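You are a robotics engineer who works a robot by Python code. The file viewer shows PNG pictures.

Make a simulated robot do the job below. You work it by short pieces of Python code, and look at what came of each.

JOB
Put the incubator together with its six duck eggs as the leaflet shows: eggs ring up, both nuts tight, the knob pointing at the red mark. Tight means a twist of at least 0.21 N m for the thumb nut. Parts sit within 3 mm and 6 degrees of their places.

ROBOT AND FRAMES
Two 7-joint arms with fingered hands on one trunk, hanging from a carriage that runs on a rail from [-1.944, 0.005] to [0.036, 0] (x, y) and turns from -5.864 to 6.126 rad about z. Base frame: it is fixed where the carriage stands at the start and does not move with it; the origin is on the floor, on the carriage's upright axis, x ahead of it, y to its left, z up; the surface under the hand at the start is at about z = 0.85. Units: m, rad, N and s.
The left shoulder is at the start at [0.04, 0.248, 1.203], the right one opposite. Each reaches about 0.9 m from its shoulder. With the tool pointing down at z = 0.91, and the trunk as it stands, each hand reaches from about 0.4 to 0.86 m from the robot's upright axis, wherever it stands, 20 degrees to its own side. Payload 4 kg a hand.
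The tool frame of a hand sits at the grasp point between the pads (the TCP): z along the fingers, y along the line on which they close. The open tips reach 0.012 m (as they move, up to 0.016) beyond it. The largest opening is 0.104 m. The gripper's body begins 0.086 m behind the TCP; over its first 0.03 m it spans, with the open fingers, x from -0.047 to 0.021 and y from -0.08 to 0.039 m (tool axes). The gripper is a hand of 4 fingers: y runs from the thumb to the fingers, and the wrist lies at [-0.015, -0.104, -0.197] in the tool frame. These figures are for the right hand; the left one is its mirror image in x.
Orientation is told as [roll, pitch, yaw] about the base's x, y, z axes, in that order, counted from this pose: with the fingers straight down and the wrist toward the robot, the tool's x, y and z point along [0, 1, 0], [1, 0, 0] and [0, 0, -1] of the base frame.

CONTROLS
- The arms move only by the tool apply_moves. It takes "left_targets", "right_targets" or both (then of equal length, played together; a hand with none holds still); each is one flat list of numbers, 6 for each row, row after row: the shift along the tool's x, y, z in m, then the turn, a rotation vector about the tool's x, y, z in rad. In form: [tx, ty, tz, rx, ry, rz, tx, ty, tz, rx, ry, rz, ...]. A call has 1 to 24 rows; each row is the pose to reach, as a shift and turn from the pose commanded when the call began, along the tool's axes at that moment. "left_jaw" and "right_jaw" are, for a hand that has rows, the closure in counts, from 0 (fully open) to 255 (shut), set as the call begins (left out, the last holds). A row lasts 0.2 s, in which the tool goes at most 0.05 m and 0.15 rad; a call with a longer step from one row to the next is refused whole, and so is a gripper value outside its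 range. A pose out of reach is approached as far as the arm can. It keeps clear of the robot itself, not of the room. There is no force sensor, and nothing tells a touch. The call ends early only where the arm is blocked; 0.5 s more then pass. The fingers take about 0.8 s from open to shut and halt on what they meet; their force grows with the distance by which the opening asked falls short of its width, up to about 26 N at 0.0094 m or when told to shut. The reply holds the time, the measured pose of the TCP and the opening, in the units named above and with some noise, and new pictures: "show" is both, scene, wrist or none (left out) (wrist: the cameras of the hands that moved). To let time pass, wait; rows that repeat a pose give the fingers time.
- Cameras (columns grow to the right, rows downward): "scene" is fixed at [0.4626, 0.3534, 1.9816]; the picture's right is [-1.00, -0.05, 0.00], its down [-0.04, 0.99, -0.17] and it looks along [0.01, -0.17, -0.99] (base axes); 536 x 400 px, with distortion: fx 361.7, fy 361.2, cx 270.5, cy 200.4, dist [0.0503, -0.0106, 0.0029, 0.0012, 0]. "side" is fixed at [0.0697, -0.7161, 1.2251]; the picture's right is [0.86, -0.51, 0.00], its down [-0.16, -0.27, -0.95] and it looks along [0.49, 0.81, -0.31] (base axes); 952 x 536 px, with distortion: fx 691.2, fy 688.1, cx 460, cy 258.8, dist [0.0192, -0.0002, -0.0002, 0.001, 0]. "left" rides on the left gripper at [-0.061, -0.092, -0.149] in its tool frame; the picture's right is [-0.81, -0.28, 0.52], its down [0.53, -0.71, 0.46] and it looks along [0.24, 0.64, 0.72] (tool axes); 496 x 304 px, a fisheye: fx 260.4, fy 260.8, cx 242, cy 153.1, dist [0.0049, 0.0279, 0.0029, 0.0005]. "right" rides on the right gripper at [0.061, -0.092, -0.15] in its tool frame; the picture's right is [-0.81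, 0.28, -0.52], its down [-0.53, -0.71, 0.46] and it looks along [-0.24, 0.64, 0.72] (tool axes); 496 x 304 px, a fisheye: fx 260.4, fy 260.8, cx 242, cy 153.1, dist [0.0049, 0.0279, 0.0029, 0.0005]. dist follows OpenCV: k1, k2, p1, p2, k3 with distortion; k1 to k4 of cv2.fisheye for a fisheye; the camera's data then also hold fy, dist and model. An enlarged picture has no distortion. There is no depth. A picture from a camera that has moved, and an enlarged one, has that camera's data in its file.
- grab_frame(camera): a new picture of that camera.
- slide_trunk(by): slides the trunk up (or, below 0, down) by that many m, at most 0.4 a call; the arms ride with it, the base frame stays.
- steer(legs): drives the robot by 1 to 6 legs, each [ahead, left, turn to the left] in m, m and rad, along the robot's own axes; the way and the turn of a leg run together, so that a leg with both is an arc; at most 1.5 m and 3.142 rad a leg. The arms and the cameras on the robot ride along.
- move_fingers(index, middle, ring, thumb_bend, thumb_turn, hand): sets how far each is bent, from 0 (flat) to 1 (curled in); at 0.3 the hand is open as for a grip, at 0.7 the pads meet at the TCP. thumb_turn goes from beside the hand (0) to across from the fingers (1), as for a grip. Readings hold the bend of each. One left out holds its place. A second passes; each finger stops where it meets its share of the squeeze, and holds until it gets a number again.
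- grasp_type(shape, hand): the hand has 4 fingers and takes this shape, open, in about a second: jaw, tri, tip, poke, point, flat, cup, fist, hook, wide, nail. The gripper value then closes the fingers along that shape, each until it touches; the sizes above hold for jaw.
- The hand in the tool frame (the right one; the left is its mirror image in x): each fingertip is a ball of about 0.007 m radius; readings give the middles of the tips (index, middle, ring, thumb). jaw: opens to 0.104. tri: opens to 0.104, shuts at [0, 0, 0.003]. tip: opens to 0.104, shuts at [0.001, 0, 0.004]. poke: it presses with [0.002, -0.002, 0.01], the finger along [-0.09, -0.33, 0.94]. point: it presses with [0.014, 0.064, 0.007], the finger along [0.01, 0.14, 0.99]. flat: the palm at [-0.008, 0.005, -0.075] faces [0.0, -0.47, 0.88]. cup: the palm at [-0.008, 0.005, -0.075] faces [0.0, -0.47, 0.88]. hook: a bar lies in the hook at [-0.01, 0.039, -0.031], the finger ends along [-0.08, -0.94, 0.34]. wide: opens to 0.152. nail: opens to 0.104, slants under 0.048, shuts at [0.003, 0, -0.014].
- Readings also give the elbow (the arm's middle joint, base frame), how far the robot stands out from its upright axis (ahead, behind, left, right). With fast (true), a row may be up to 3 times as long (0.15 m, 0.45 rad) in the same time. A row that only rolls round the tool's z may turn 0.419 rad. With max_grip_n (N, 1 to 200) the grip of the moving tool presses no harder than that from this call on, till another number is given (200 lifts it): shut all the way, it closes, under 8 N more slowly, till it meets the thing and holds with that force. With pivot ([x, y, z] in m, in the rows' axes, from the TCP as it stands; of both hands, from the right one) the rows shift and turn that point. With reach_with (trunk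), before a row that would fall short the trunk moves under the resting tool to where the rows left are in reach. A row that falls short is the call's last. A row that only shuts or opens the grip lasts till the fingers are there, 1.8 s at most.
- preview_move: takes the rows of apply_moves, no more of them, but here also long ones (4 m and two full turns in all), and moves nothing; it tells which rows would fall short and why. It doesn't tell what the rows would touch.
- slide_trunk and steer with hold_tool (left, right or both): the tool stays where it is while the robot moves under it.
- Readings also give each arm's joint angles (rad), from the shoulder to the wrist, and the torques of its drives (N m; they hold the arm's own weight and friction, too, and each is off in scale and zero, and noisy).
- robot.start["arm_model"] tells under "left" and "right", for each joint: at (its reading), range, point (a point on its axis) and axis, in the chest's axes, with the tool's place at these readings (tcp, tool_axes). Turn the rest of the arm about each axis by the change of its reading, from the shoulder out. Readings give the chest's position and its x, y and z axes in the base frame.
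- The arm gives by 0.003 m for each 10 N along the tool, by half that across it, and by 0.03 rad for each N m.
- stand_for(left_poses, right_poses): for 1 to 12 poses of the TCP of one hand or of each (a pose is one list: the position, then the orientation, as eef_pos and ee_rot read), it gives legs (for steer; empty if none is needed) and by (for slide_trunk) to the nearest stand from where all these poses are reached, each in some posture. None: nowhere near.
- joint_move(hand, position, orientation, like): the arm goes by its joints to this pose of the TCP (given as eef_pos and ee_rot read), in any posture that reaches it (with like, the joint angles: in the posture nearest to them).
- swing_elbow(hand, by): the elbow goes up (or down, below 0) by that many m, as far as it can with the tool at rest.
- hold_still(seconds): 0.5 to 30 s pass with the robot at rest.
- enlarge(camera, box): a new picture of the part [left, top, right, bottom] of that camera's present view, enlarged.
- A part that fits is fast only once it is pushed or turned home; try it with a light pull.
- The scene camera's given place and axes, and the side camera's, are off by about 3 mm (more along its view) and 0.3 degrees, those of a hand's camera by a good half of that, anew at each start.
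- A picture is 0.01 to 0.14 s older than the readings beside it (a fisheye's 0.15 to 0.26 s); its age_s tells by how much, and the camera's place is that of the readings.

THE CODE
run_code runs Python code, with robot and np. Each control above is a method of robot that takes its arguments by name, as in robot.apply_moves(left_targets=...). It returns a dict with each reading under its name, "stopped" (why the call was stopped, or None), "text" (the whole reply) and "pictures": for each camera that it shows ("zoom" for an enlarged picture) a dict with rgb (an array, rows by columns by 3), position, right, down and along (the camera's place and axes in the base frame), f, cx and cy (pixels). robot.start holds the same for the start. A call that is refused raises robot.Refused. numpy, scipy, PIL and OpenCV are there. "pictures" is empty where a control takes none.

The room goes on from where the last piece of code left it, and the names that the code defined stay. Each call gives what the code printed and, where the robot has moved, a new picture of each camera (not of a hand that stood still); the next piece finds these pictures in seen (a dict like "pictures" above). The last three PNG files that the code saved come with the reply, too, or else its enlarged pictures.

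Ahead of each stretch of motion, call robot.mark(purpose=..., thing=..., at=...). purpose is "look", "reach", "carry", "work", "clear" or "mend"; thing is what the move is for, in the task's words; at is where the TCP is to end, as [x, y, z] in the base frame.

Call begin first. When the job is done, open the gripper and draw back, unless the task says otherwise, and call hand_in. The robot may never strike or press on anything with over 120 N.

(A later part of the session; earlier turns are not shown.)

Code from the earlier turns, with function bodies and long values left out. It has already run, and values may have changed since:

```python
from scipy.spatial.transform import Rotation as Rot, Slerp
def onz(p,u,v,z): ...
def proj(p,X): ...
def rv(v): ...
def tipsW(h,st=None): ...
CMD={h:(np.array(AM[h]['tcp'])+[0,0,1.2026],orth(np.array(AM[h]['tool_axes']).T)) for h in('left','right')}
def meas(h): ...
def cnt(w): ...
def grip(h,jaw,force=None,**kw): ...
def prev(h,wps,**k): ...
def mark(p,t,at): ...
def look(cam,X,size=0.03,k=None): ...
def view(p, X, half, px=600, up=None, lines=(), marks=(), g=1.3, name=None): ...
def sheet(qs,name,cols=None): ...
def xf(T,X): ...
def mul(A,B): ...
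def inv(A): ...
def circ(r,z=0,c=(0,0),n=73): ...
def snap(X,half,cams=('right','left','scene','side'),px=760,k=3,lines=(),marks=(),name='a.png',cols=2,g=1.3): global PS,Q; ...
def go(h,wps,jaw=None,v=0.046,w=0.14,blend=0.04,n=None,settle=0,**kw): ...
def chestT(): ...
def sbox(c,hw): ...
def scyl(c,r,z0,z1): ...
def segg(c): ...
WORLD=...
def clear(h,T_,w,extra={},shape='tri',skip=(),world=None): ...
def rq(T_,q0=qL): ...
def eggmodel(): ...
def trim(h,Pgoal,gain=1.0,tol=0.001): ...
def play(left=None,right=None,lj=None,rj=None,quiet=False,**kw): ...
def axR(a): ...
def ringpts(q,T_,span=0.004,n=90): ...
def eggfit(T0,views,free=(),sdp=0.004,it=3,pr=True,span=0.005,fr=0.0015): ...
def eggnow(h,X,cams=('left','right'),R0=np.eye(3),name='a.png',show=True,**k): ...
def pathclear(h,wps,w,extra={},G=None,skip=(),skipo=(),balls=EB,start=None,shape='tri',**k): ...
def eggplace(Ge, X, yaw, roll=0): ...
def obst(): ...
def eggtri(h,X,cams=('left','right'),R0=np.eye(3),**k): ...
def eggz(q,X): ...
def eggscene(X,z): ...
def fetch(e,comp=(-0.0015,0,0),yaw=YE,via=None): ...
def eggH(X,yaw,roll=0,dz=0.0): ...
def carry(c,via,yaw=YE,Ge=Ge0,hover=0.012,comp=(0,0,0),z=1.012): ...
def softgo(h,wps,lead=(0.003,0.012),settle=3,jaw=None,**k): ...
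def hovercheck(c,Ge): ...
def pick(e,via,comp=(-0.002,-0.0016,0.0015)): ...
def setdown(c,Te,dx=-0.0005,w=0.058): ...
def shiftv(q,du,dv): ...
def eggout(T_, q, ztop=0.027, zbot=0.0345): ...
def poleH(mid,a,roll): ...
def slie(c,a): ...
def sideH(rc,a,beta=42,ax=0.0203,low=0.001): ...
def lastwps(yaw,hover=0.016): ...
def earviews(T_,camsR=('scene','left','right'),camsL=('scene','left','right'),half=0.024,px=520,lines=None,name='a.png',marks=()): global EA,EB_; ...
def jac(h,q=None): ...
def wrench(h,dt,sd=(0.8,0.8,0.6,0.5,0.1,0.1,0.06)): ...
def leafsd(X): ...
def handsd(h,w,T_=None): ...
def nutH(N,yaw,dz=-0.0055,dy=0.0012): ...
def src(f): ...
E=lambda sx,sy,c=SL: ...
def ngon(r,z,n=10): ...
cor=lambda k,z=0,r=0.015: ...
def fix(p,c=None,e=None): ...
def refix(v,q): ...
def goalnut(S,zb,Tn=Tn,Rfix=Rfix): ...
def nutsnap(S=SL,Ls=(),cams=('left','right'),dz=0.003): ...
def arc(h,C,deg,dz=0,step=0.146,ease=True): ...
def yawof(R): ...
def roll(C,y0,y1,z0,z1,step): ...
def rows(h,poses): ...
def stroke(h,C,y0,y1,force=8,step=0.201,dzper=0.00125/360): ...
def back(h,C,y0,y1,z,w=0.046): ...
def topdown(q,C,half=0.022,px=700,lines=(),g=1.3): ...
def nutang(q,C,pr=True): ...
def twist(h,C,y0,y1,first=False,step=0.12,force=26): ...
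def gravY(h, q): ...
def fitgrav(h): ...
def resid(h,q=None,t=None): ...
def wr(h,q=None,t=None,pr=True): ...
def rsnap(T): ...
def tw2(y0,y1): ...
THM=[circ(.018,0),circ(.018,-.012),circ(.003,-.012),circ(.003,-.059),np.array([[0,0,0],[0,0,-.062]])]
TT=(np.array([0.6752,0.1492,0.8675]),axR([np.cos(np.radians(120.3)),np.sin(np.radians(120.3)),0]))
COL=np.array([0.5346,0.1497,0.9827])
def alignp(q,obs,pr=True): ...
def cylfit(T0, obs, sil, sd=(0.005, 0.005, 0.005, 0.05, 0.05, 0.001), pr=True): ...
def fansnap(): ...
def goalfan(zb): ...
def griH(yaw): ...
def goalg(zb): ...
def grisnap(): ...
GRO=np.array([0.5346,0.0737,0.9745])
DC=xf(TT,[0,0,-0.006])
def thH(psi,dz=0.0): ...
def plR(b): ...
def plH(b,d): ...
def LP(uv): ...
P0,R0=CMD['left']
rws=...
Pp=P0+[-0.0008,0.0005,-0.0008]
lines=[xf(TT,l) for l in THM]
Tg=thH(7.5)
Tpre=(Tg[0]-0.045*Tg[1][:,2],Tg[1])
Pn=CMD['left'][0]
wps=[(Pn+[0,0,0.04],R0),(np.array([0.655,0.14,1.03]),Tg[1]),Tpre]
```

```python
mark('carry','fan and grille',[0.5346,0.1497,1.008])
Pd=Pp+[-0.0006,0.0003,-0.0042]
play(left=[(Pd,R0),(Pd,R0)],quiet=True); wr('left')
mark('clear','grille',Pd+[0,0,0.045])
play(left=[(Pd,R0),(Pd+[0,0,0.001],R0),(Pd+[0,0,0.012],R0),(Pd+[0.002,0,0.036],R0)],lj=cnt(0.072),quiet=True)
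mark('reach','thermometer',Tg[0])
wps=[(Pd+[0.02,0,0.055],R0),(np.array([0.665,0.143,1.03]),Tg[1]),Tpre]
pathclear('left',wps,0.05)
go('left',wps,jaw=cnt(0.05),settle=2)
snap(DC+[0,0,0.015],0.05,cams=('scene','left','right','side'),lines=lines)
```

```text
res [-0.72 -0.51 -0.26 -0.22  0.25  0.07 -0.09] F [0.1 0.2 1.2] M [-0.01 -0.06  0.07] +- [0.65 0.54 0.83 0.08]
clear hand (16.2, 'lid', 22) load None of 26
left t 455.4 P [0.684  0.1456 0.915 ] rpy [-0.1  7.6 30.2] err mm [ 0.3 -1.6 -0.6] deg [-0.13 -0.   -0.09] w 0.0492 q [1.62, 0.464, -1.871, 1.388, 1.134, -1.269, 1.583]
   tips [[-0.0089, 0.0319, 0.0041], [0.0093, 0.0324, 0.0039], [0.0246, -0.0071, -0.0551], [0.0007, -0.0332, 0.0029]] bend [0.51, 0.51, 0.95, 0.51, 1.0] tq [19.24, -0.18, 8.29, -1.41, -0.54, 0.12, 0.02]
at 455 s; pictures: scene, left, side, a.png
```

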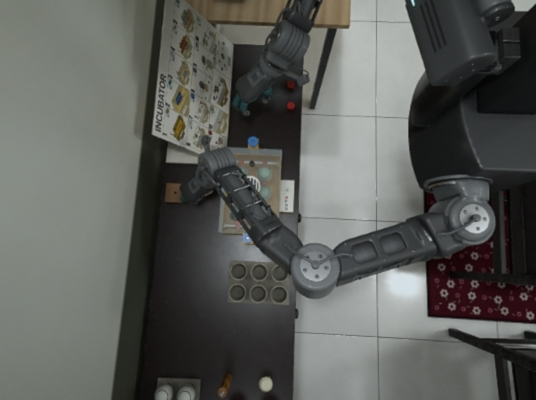

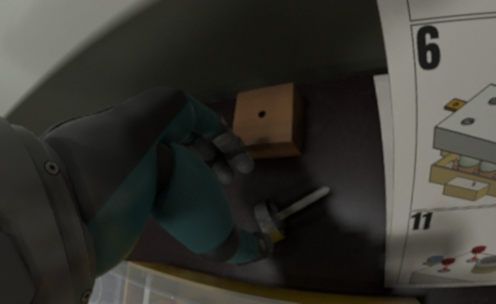

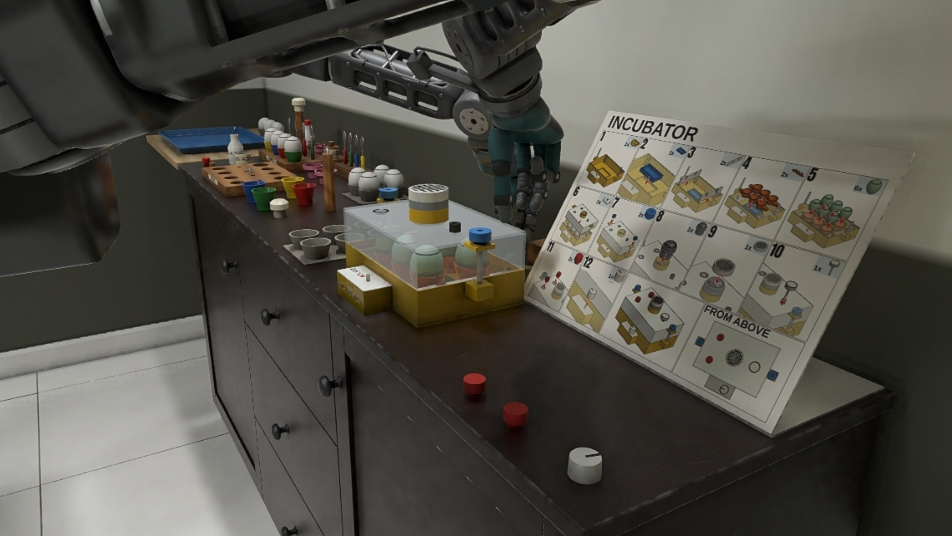

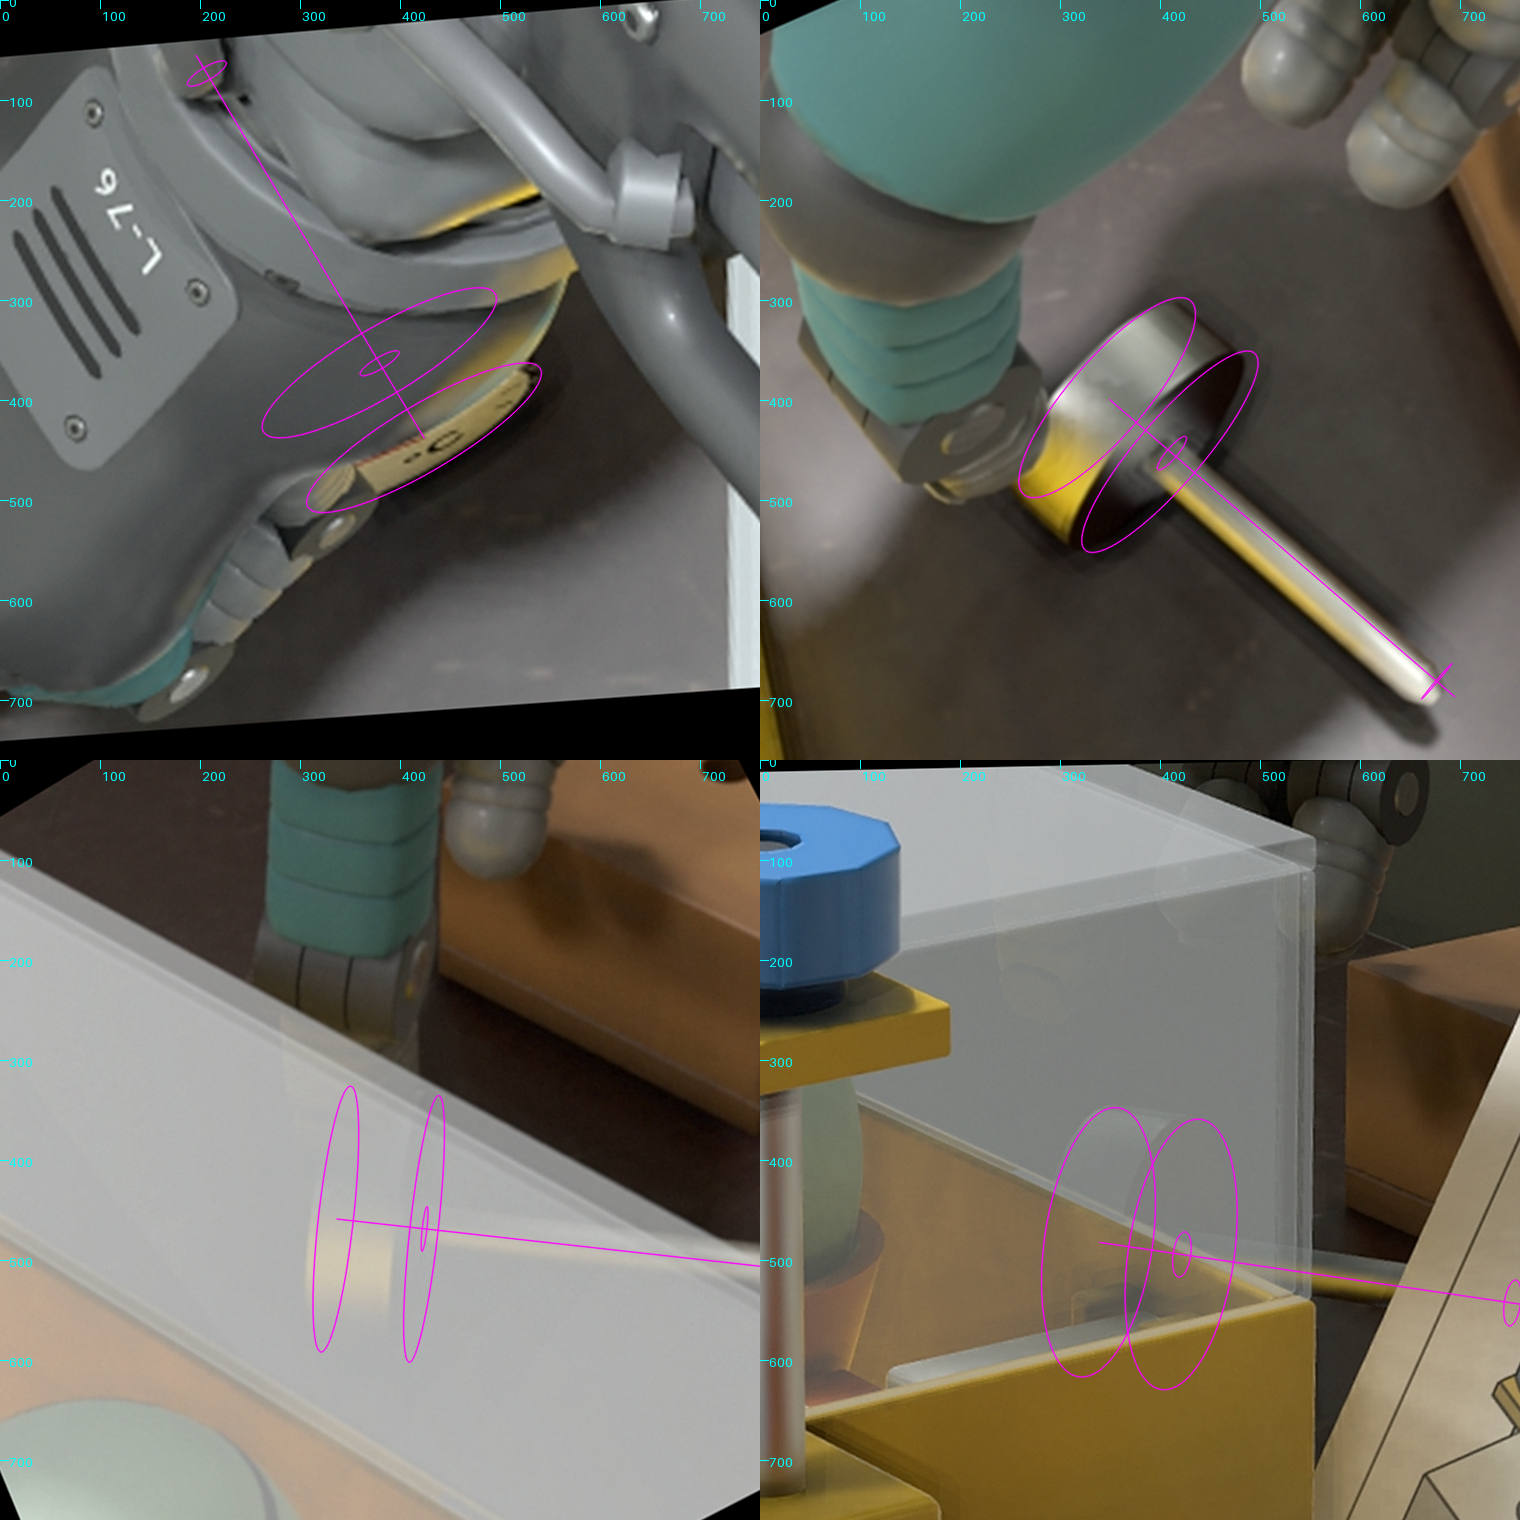

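```python
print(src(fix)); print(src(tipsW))
tp=tipsW('left') if True else None
qq=[]
for i in range(3):
    snap(DC+[0.005,-0.008,0.003],0.04,cams=('left',),lines=lines,px=600); qq.append(Q['left'])
sheet(qq,'a.png',3)
print([np.round(x['position'],4) for x in qq])
```

```text
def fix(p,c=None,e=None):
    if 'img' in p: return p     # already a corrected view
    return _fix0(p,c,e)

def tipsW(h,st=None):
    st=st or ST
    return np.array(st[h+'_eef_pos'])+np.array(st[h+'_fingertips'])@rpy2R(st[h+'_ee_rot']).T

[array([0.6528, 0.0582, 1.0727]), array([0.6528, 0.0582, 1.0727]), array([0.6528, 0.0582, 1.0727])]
at 455 s; pictures: a.png
```

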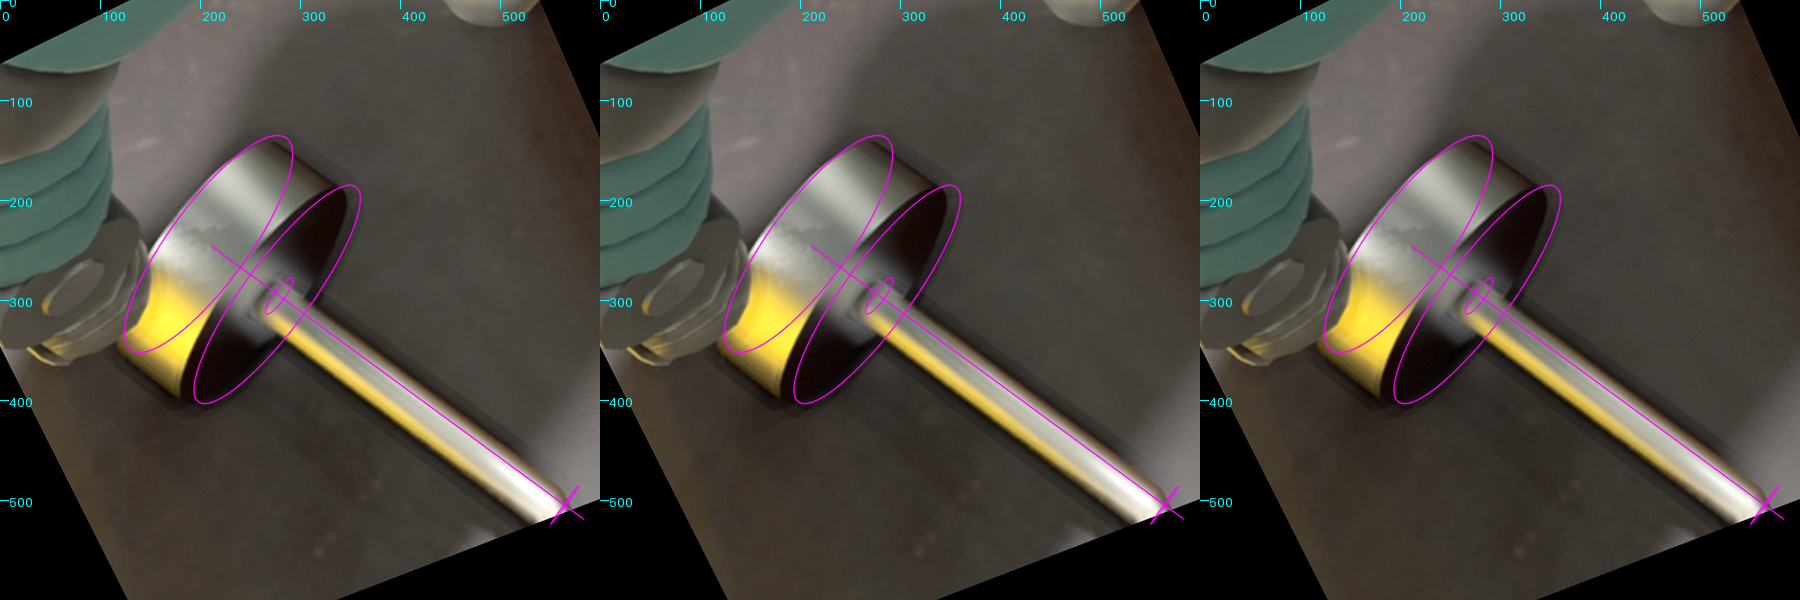

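```python
q=qq[0]; X0=xf(TT,np.array([0,0,-0.012])) if False else DC-0.006*TT[1][:,2]
uv=proj(q,X0); print(uv)
d=onz(q,uv[0]-12,uv[1]+2,X0[2])-X0; print('offset mm',d*1000)
e=meas('left')[0]-CMD['left'][0]; print('err',e*1000)
cd=np.array([*(d-e)[:2],0]); print('cmd corr',cd*1000, 'tool',cd@Tg[1]*1000)
Tg2=(Tg[0]+cd*0.8,Tg[1])
pathclear('left',[Tg2],0.05,skip=('thermo',))
print(clear('left',Tg2,0.05,skip=('table','thermo')))
```

```text
[278.8592 295.4398]
offset mm [-1.6188  0.3177  0.    ]
err [ 0.3071 -1.6135 -0.5851]
cmd corr [-1.9258  1.9313  0.    ] tool [ 2.6391 -0.6825  0.0899]
clear hand (4.7, 'table', 5) load None of 6
(7.9, 'lid')
at 455 s; pictures: none, as the robot has not moved
```

```python
Tg2=(Tg[0]+cd*0.6+[0,0,0.0003],Tg[1])
go('left',[(Tg2[0]-0.02*Tg[1][:,2],Tg[1]),Tg2],v=0.02,blend=0.005,settle=2)
wr('left')
snap(DC+[0,0,0.005],0.04,cams=('left','side'),lines=lines,marks=tipsW('left'))
```

```text
left t 456.5 P [0.6799 0.1462 0.8716] rpy [-0.1  7.6 30.2] err mm [2.4 0.8 0.3] deg [-0.13 -0.   -0.09] w 0.0492 q [1.548, 0.454, -1.887, 1.37, 1.072, -1.223, 1.623]
   tips [[-0.0089, 0.0319, 0.0041], [0.0093, 0.0324, 0.0039], [0.0246, -0.0071, -0.0551], [0.0007, -0.0332, 0.0029]] bend [0.51, 0.51, 0.95, 0.51, 1.0] tq [18.27, -0.34, 7.86, -1.4, -0.49, 0.14, -0.06]
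res [ 0.32 -0.15  0.22 -0.28  0.05 -0.   -0.04] F [ 0.2 -0.  -0.6] M [ 0.02 -0.04  0.03] +- [0.65 0.45 0.8  0.06]
at 456 s; pictures: scene, left, side, a.png
```

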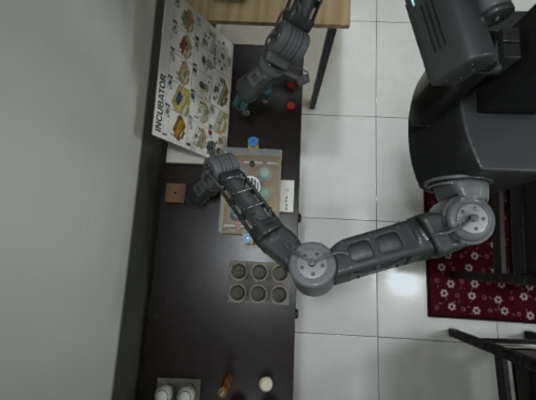

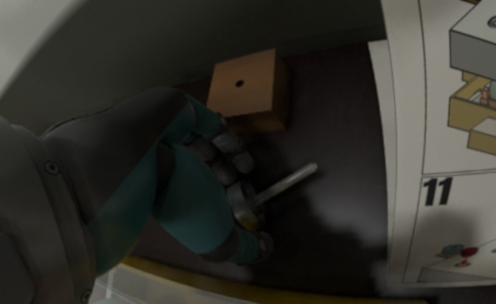

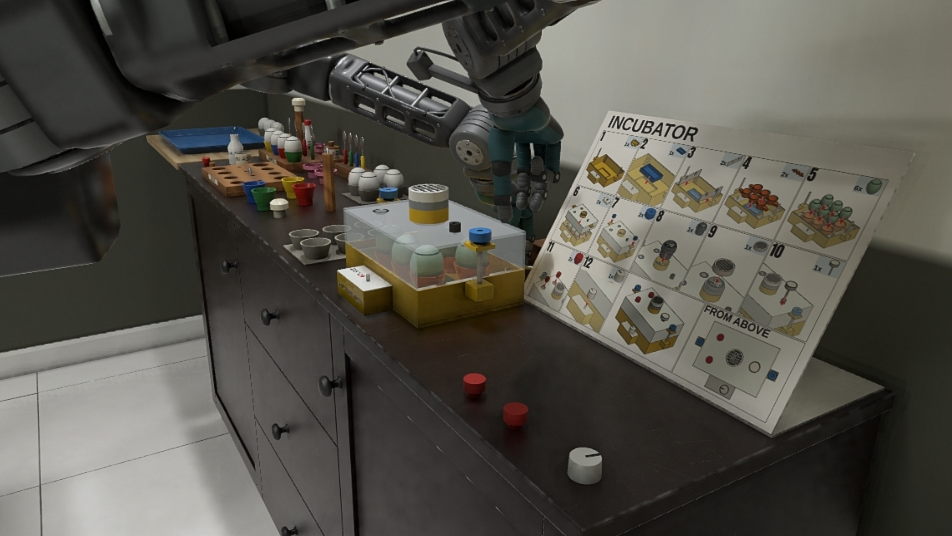

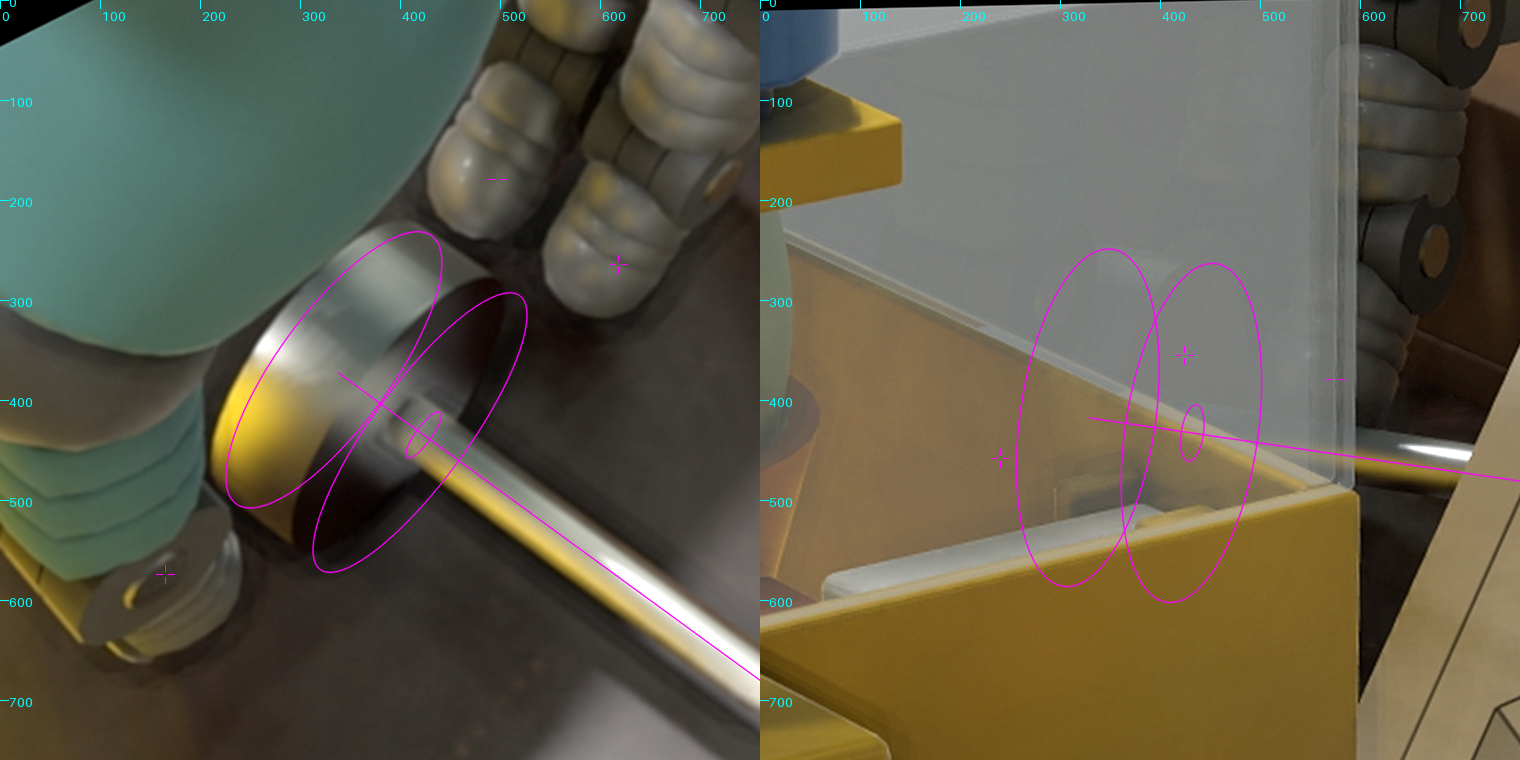

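```python
grip('left',cnt(0.018),12)
wr('left')
snap(DC+[0.008,-0.012,0.0],0.045,cams=('left','side'),lines=lines,marks=tipsW('left'))
```

```text
left t 457.6 P [0.6797 0.1462 0.8714] rpy [-0.1  7.6 30.2] err mm [2.2 0.8 0.1] deg [-0.13 -0.   -0.09] w 0.0267 q [1.548, 0.454, -1.887, 1.372, 1.073, -1.223, 1.623]
   tips [[-0.0087, 0.0204, 0.0039], [0.0083, 0.0167, 0.0033], [0.0245, -0.0069, -0.0598], [-0.0013, -0.0173, 0.0018]] bend [0.6, 0.63, 0.98, 0.6, 1.0] tq [18.61, -0.89, 7.41, -1.72, -0.48, 0.08, -0.06]
res [ 0.67 -0.7  -0.24 -0.6   0.06 -0.06 -0.04] F [ 0.  -0.1 -0.2] M [-0.01 -0.06  0.  ] +- [0.65 0.45 0.8  0.06]
at 458 s; pictures: scene, left, side, a.png
```

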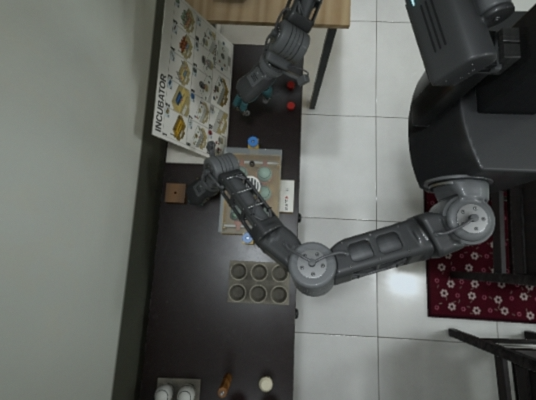

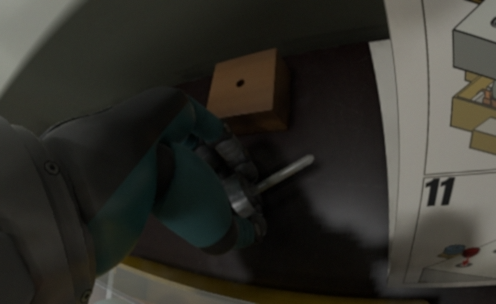

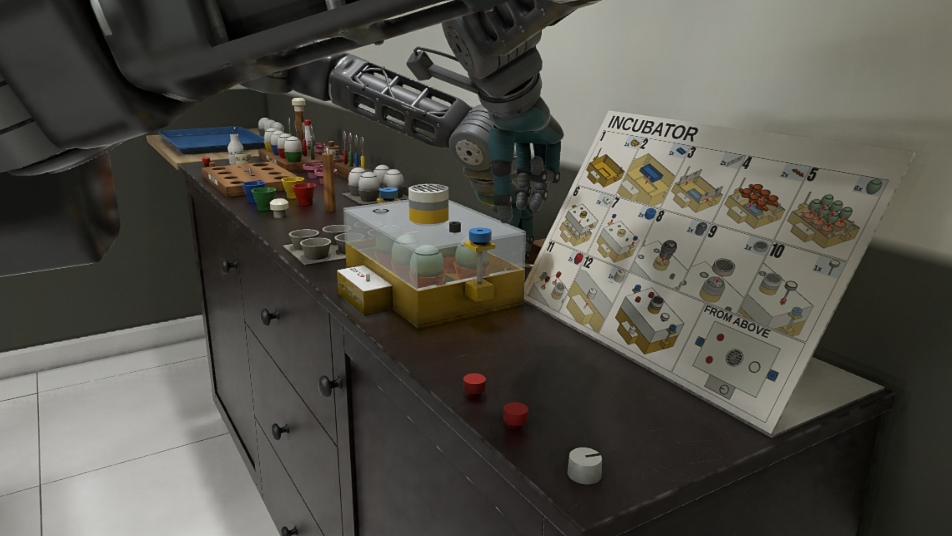

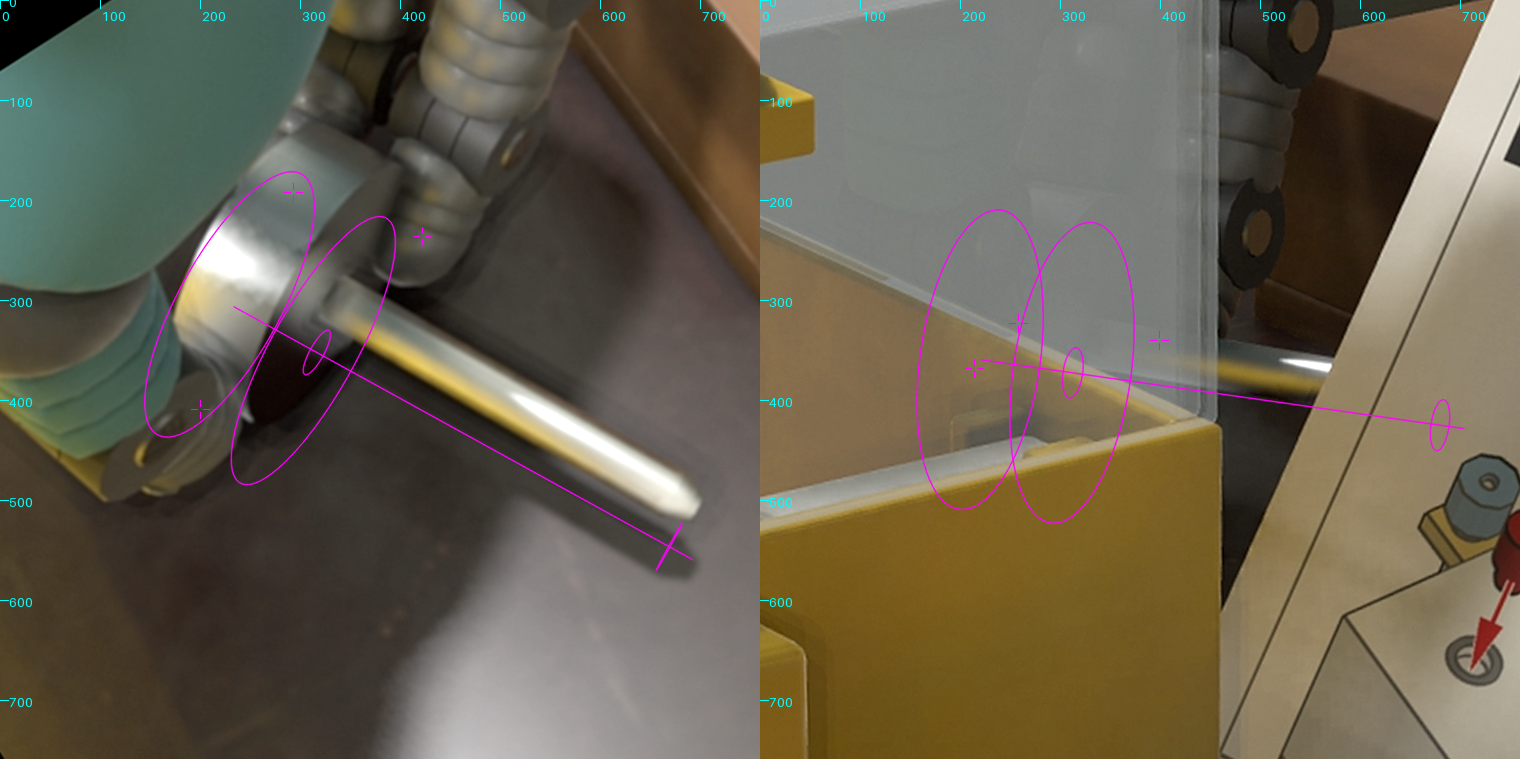

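```python
for l in THM: print(l.shape, l[:2])
qL,qS=Q['left'],Q['side']
T1=cylfit(TT,[(qL,(697,512),np.array([0,0,-0.062])),
   (qL,(300,290),THM[1]),(qL,(345,205),THM[1]),(qL,(385,160),THM[1]),(qL,(262,420),THM[1]),(qL,(310,375),THM[1]),(qL,(225,185),THM[0]),(qL,(180,280),THM[0])],
   [(qL,(400,312),0.003),(qL,(375,358),0.003),(qL,(660,456),0.003),(qL,(636,498),0.003),(qS,(560,353),0.003),(qS,(553,404),0.003),(qS,(480,341),0.003),(qS,(472,392),0.003)],sd=(.005,.005,.005,.1,.1,.1))
ll=[xf(T1,l) for l in THM]
snap(DC+[0.008,-0.012,0.0],0.045,cams=('left','side'),lines=ll,marks=tipsW('left'))
G=mul(inv(meas('left')),T1); print(G[0]*1000,G[1][:,2])
```

```text
(73, 3) [[0.018  0.     0.    ]
 [0.0179 0.0016 0.    ]]
(73, 3) [[ 0.018   0.     -0.012 ]
 [ 0.0179  0.0016 -0.012 ]]
(73, 3) [[ 0.003   0.     -0.012 ]
 [ 0.003   0.0003 -0.012 ]]
(73, 3) [[ 0.003   0.     -0.059 ]
 [ 0.003   0.0003 -0.059 ]]
(2, 3) [[ 0.     0.     0.   ]
 [ 0.     0.    -0.062]]
fit [0.6781 0.1529 0.8725] axis [-0.5324  0.8414  0.0924] res [ 1.2 -1.6  2.3  0.  -1.4  2.  -0.2 -0.7  1.   0.1  0.8 -0.8 -1.5  1.9 -1.6 -1.4  1.9]
[ 6.6329  1.8022 -1.3478] [ 0.9949 -0.0489 -0.0888]
at 458 s; pictures: a.png
```

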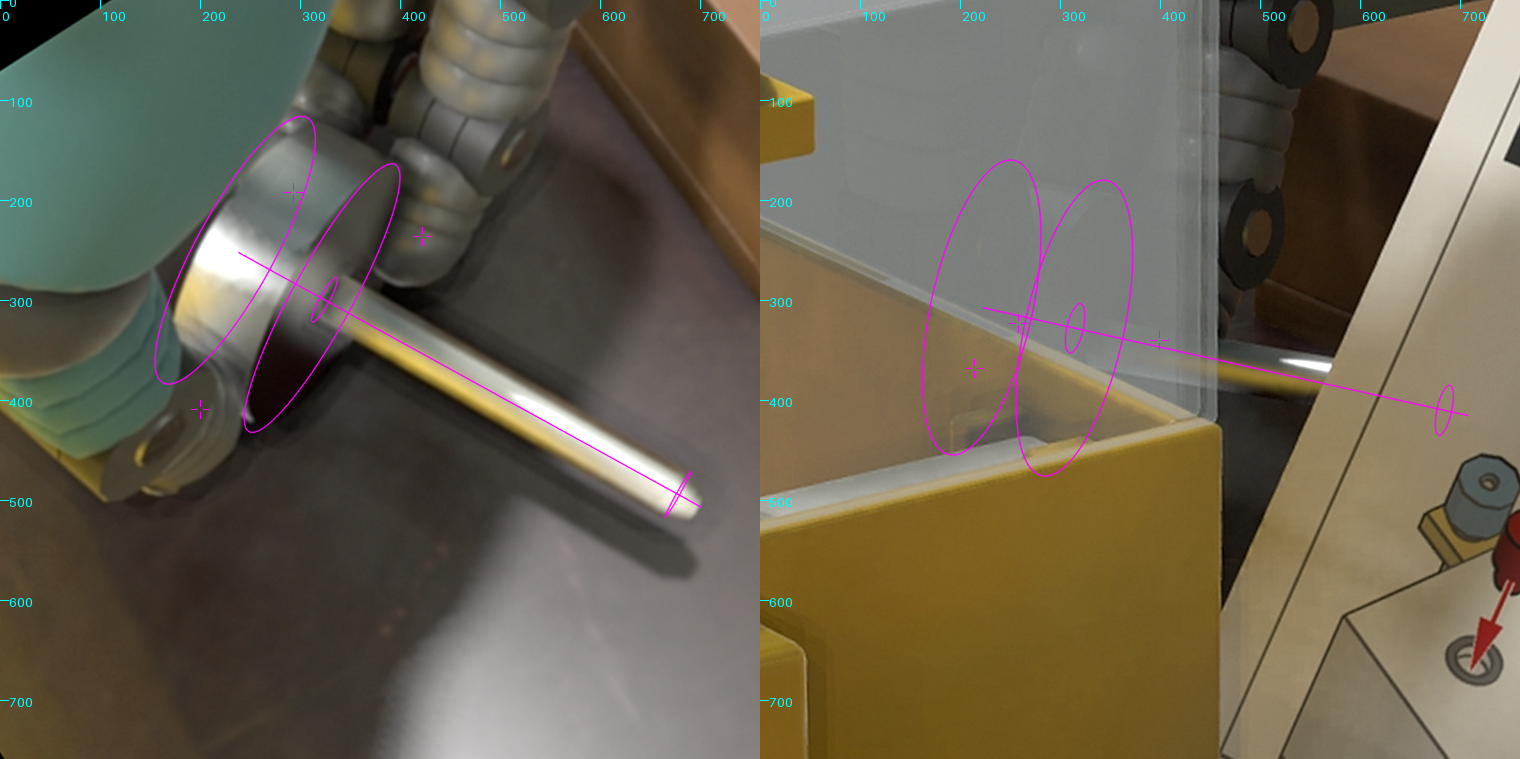

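```python
WORLD.pop('thermo',None)
G0=(np.array([0.0066,0.0018,-0.001]),G[1]@np.eye(3))
ax=np.array([1,-0.04,-0.03]); ax/=np.linalg.norm(ax)
G0=(G0[0],axR(ax)); print(G0[1][:,2])
TB=np.array([[0,0,-0.006,0.018]]+[[0,0,z,0.003] for z in np.linspace(-0.012,-0.06,12)])
def thGoal(b,d,G):
    R=plR(b); a=R@G[1][:,2]; k=np.cross(a,[0,0,1.]); R=rv(k/np.linalg.norm(k)*np.arcsin(np.linalg.norm(k)))@R
    return (GRO+[0,0,0.062-d]-R@G[0],R)
P0,R0=CMD['left']
for b in (0,5,10):
    Tf=thGoal(b,-0.012,G0)
    sl=Slerp([0,1],Rot.from_matrix([R0,Tf[1]]))
    wps=[(P0-0.05*R0[:,2]+[0,0,0.0],R0),(P0+[0.005,0,0.13],sl(0.05).as_matrix()),(np.array([0.63,0.10,1.085]),sl(0.5).as_matrix()),(Tf[0]+[0.005,0,0.03],sl(0.95).as_matrix()),Tf]
    pathclear('left',wps,0.027,extra={'R':handsd('right',0.047)},G=G0,balls=TB,skip=('table',),skipo=('table',))
    prev('left',wps+[thGoal(b,0.04,G0)])
    for d in (0,0.02,0.03,0.04,0.05): print(b,d,clear('left',thGoal(b,d,G0),0.027,skip=('grom',)),clear('left',thGoal(b,d,G0),0.048,skip=('grom',)))
```

```text
[ 0.9988 -0.04   -0.03  ]
clear hand (13.9, 'lid', 0) load (10.5, 'grom', 61) of 62
22 every row is in reach
left fingertips at the last pose, as now bent (base frame): [[0.54, 0.056, 0.98], [0.539, 0.058, 0.998], [0.477, 0.082, 1.017], [0.538, 0.093, 0.99]]
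0 0 (16.7, 'fan') (13.9, 'fan')
0 0.02 (5.0, 'fan') (-1.2, 'fan')
0 0.03 (4.8, 'fan') (-1.6, 'fan')
0 0.04 (4.8, 'fan') (-1.6, 'fan')
0 0.05 (-3.3, 'lid') (-3.6, 'lid')
clear hand (13.9, 'lid', 0) load (10.5, 'grom', 60) of 61
22 every row is in reach
left fingertips at the last pose, as now bent (base frame): [[0.541, 0.056, 0.98], [0.54, 0.059, 0.998], [0.476, 0.076, 1.017], [0.536, 0.093, 0.99]]
5 0 (18.5, 'fan') (15.5, 'fan')
5 0.02 (8.1, 'fan') (2.3, 'fan')
5 0.03 (7.9, 'fan') (2.0, 'fan')
5 0.04 (6.7, 'lid') (2.0, 'fan')
5 0.05 (-3.3, 'lid') (-3.6, 'lid')
clear hand (13.9, 'lid', 0) load (10.5, 'grom', 59) of 60
22 every row is in reach
left fingertips at the last pose, as now bent (base frame): [[0.542, 0.057, 0.98], [0.542, 0.059, 0.998], [0.476, 0.071, 1.017], [0.534, 0.093, 0.99]]
10 0 (20.7, 'fan') (16.6, 'fan')
10 0.02 (11.4, 'fan') (4.0, 'fan')
10 0.03 (11.2, 'fan') (3.9, 'fan')
10 0.04 (6.7, 'lid') (3.9, 'fan')
10 0.05 (-3.3, 'lid') (-3.6, 'lid')
at 458 s; pictures: scene, side
```

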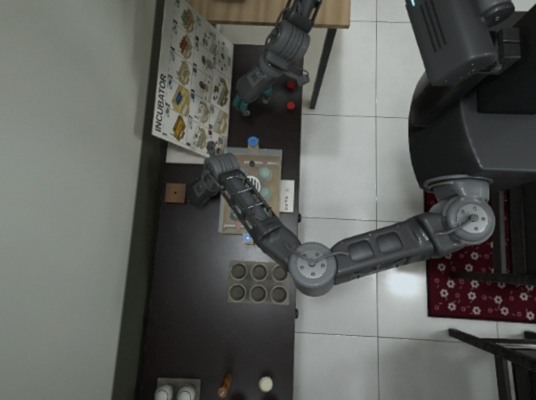

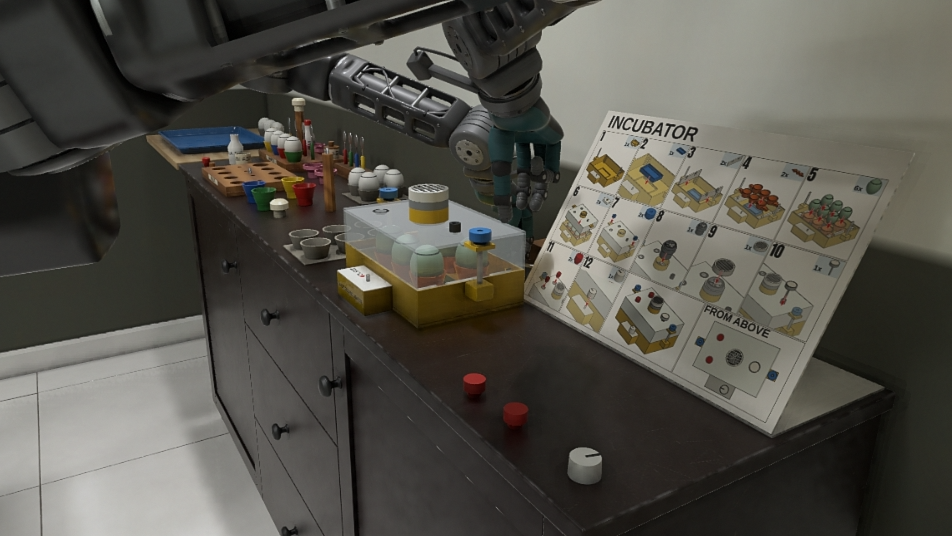

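```python
for b in (12,15,20):
    print(b,[ (clear('left',thGoal(b,d,G0),0.027,skip=('grom',)),clear('left',thGoal(b,d,G0),0.046,skip=('grom',))) for d in (0.03,0.04)])
b=11
Tf=thGoal(b,-0.012,G0)
sl=Slerp([0,1],Rot.from_matrix([R0,Tf[1]]))
wps=[(P0-0.05*R0[:,2],R0),(P0+[0.005,0,0.13],sl(0.05).as_matrix()),(np.array([0.63,0.10,1.085]),sl(0.5).as_matrix()),(Tf[0]+[0.005,0,0.03],sl(0.95).as_matrix()),Tf]
mark('carry','thermometer',thGoal(b,0.04,G0)[0])
softgo('left',wps,lead=(0.003,0.011),settle=3,v=0.04,w=0.125)
wr('left')
Tn=mul(meas('left'),G0)
GR=[circ(0.008,GRO[2],GRO[:2]),circ(0.005,GRO[2],GRO[:2]),circ(0.008,0.9625,GRO[:2])]
snap(GRO+[0,0,0.035],0.05,cams=('right','side','left','scene'),lines=[xf(Tn,l) for l in THM]+GR)
```

```text
12 [((12.3, 'studR'), (5.2, 'fan')), ((6.7, 'lid'), (3.9, 'studR'))]
15 [((10.9, 'studR'), (5.8, 'studR')), ((6.6, 'lid'), (2.1, 'studR'))]
20 [((8.2, 'studR'), (3.8, 'studR')), ((5.1, 'studR'), (-0.6, 'studR'))]
left t 463.7 P [0.5352 0.076  1.0408] rpy [ 88.1   2.5 -79.1] err mm [ 0.2  0.1 -1.2] deg [ 0.14  0.19 -0.08] w 0.0177 q [1.874, 0.656, -2.367, 2.386, -0.426, -1.286, 0.583]
   tips [[-0.0095, 0.0184, 0.005], [0.0091, 0.0144, 0.0047], [0.0257, -0.0076, -0.057], [-0.0002, -0.0184, 0.0033]] bend [0.6, 0.65, 0.96, 0.63, 1.0] tq [13.02, -1.31, 6.2, 0.79, -0.7, -0.42, 0.04]
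res [-2.12  0.19  0.22  0.37 -0.11  0.02  0.04] F [ 1.2  0.2 -0.1] M [ 0.05  0.04 -0.05] +- [0.91 1.5  0.54 0.33]
at 464 s; pictures: scene, left, side, a.png
```

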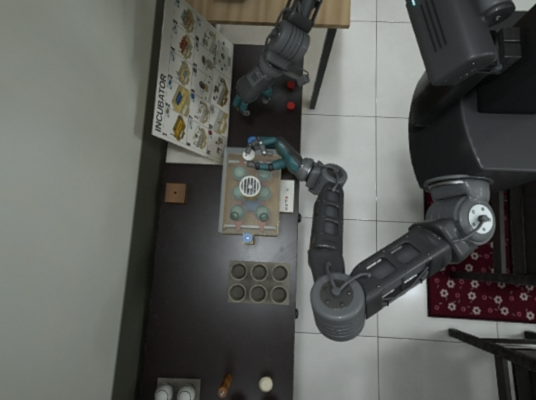

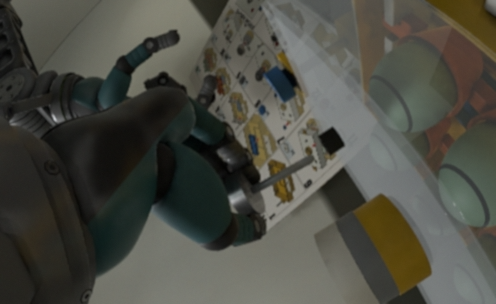

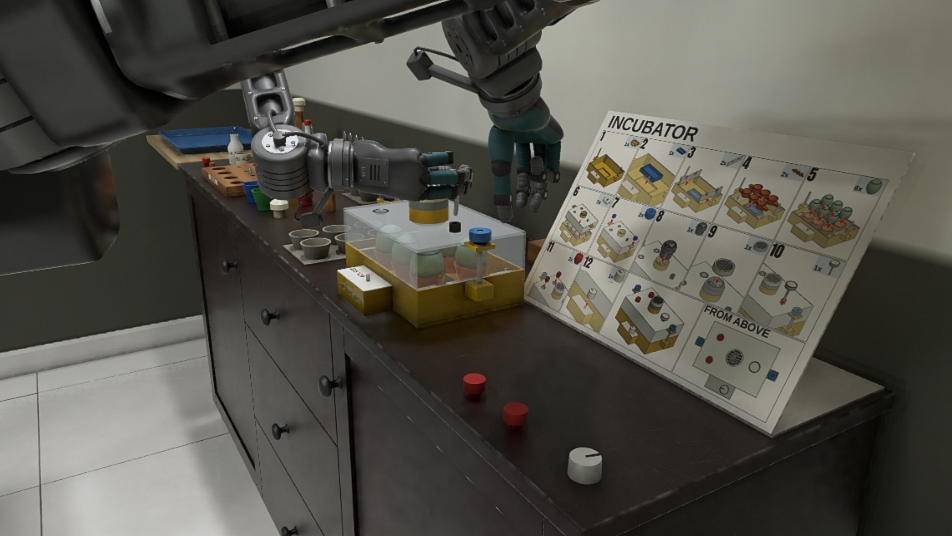

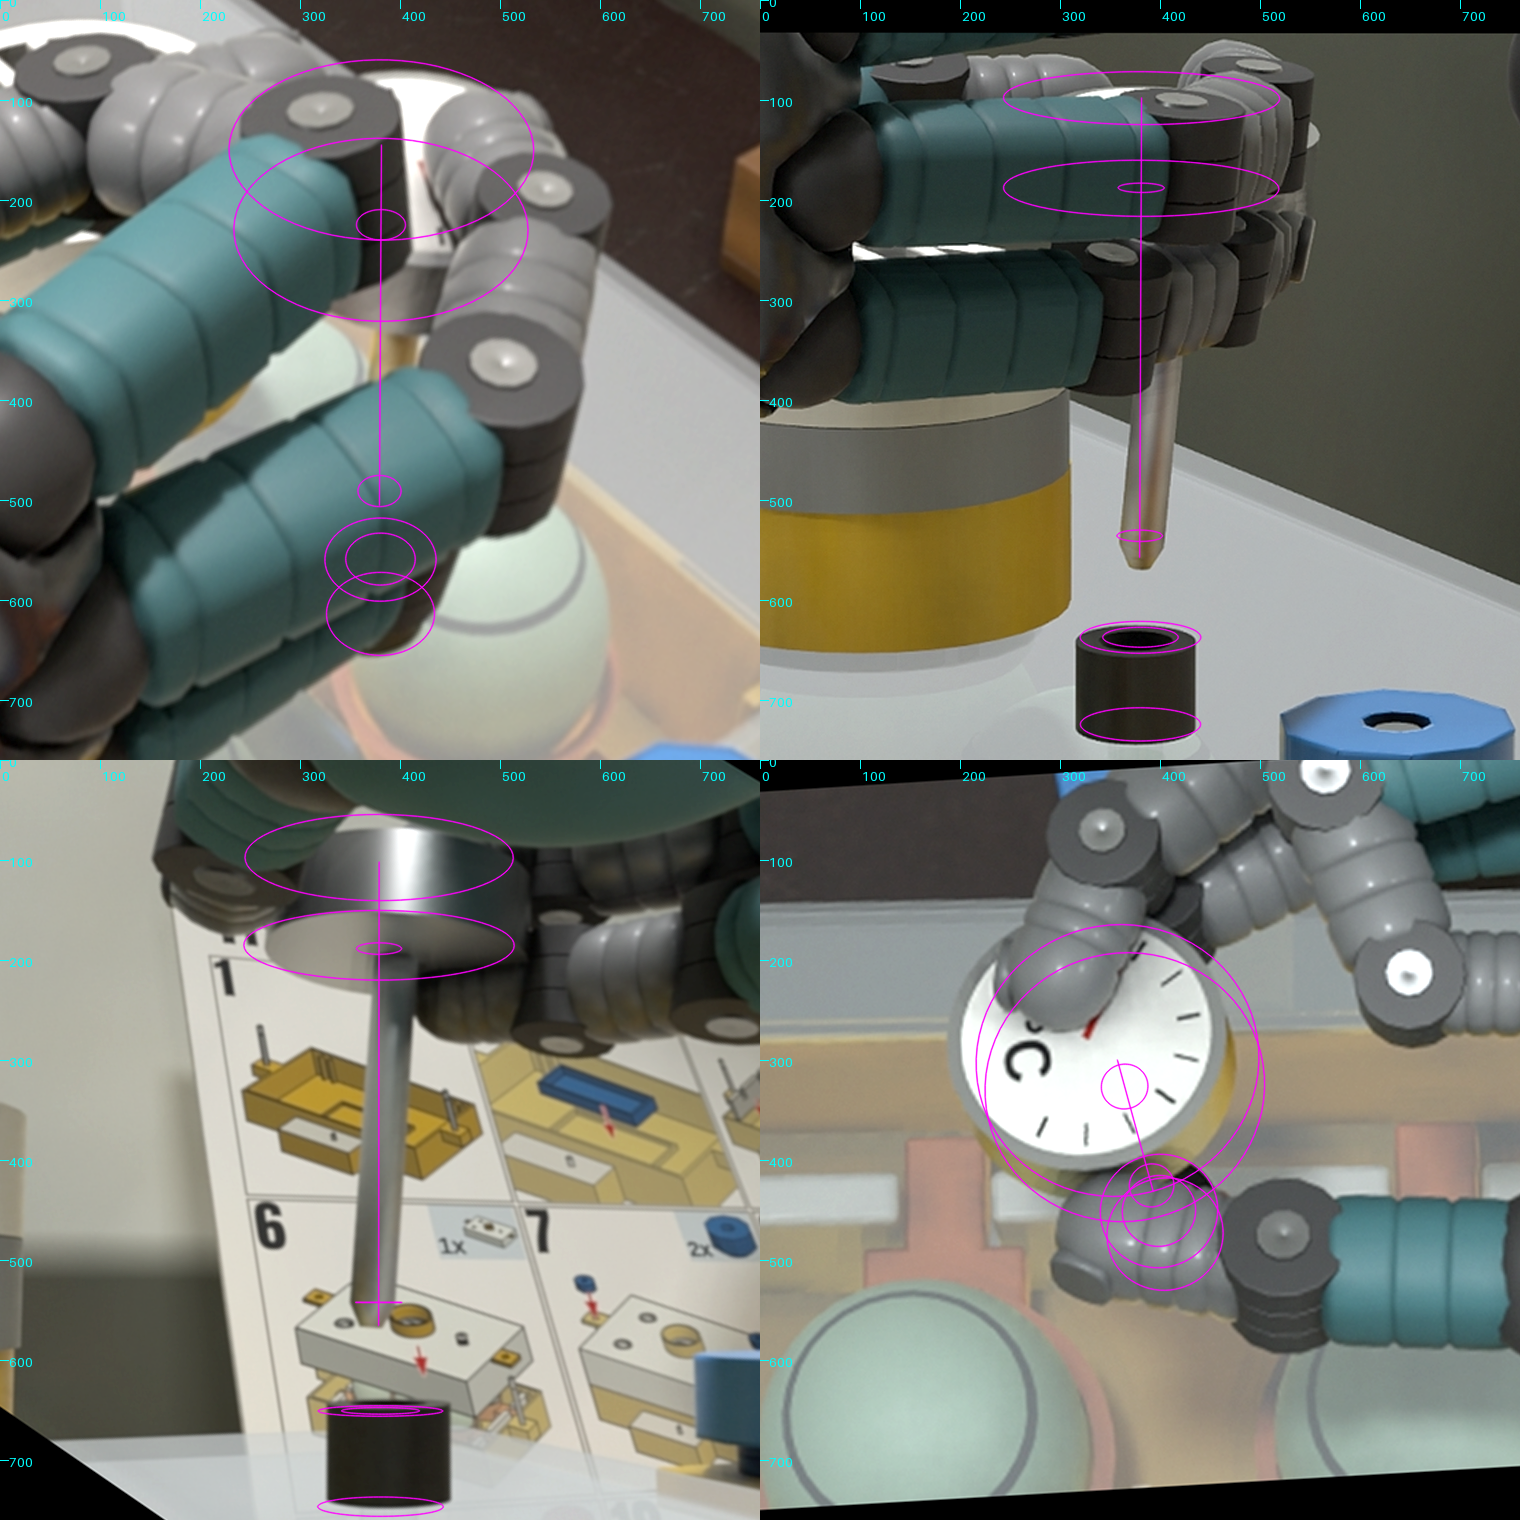

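```python
snap(GRO+[0,0,0.026],0.042,cams=('side','left'),px=900,k=5)
qS,qL=Q['side'],Q['left']
qC=view(look('scene',GRO+[0,0,0.07],0.04),GRO+[0,0,0.07],0.035,900)
sheet([qS,qL,qC],'a.png',2)
```

```text
at 464 s; pictures: a.png
```

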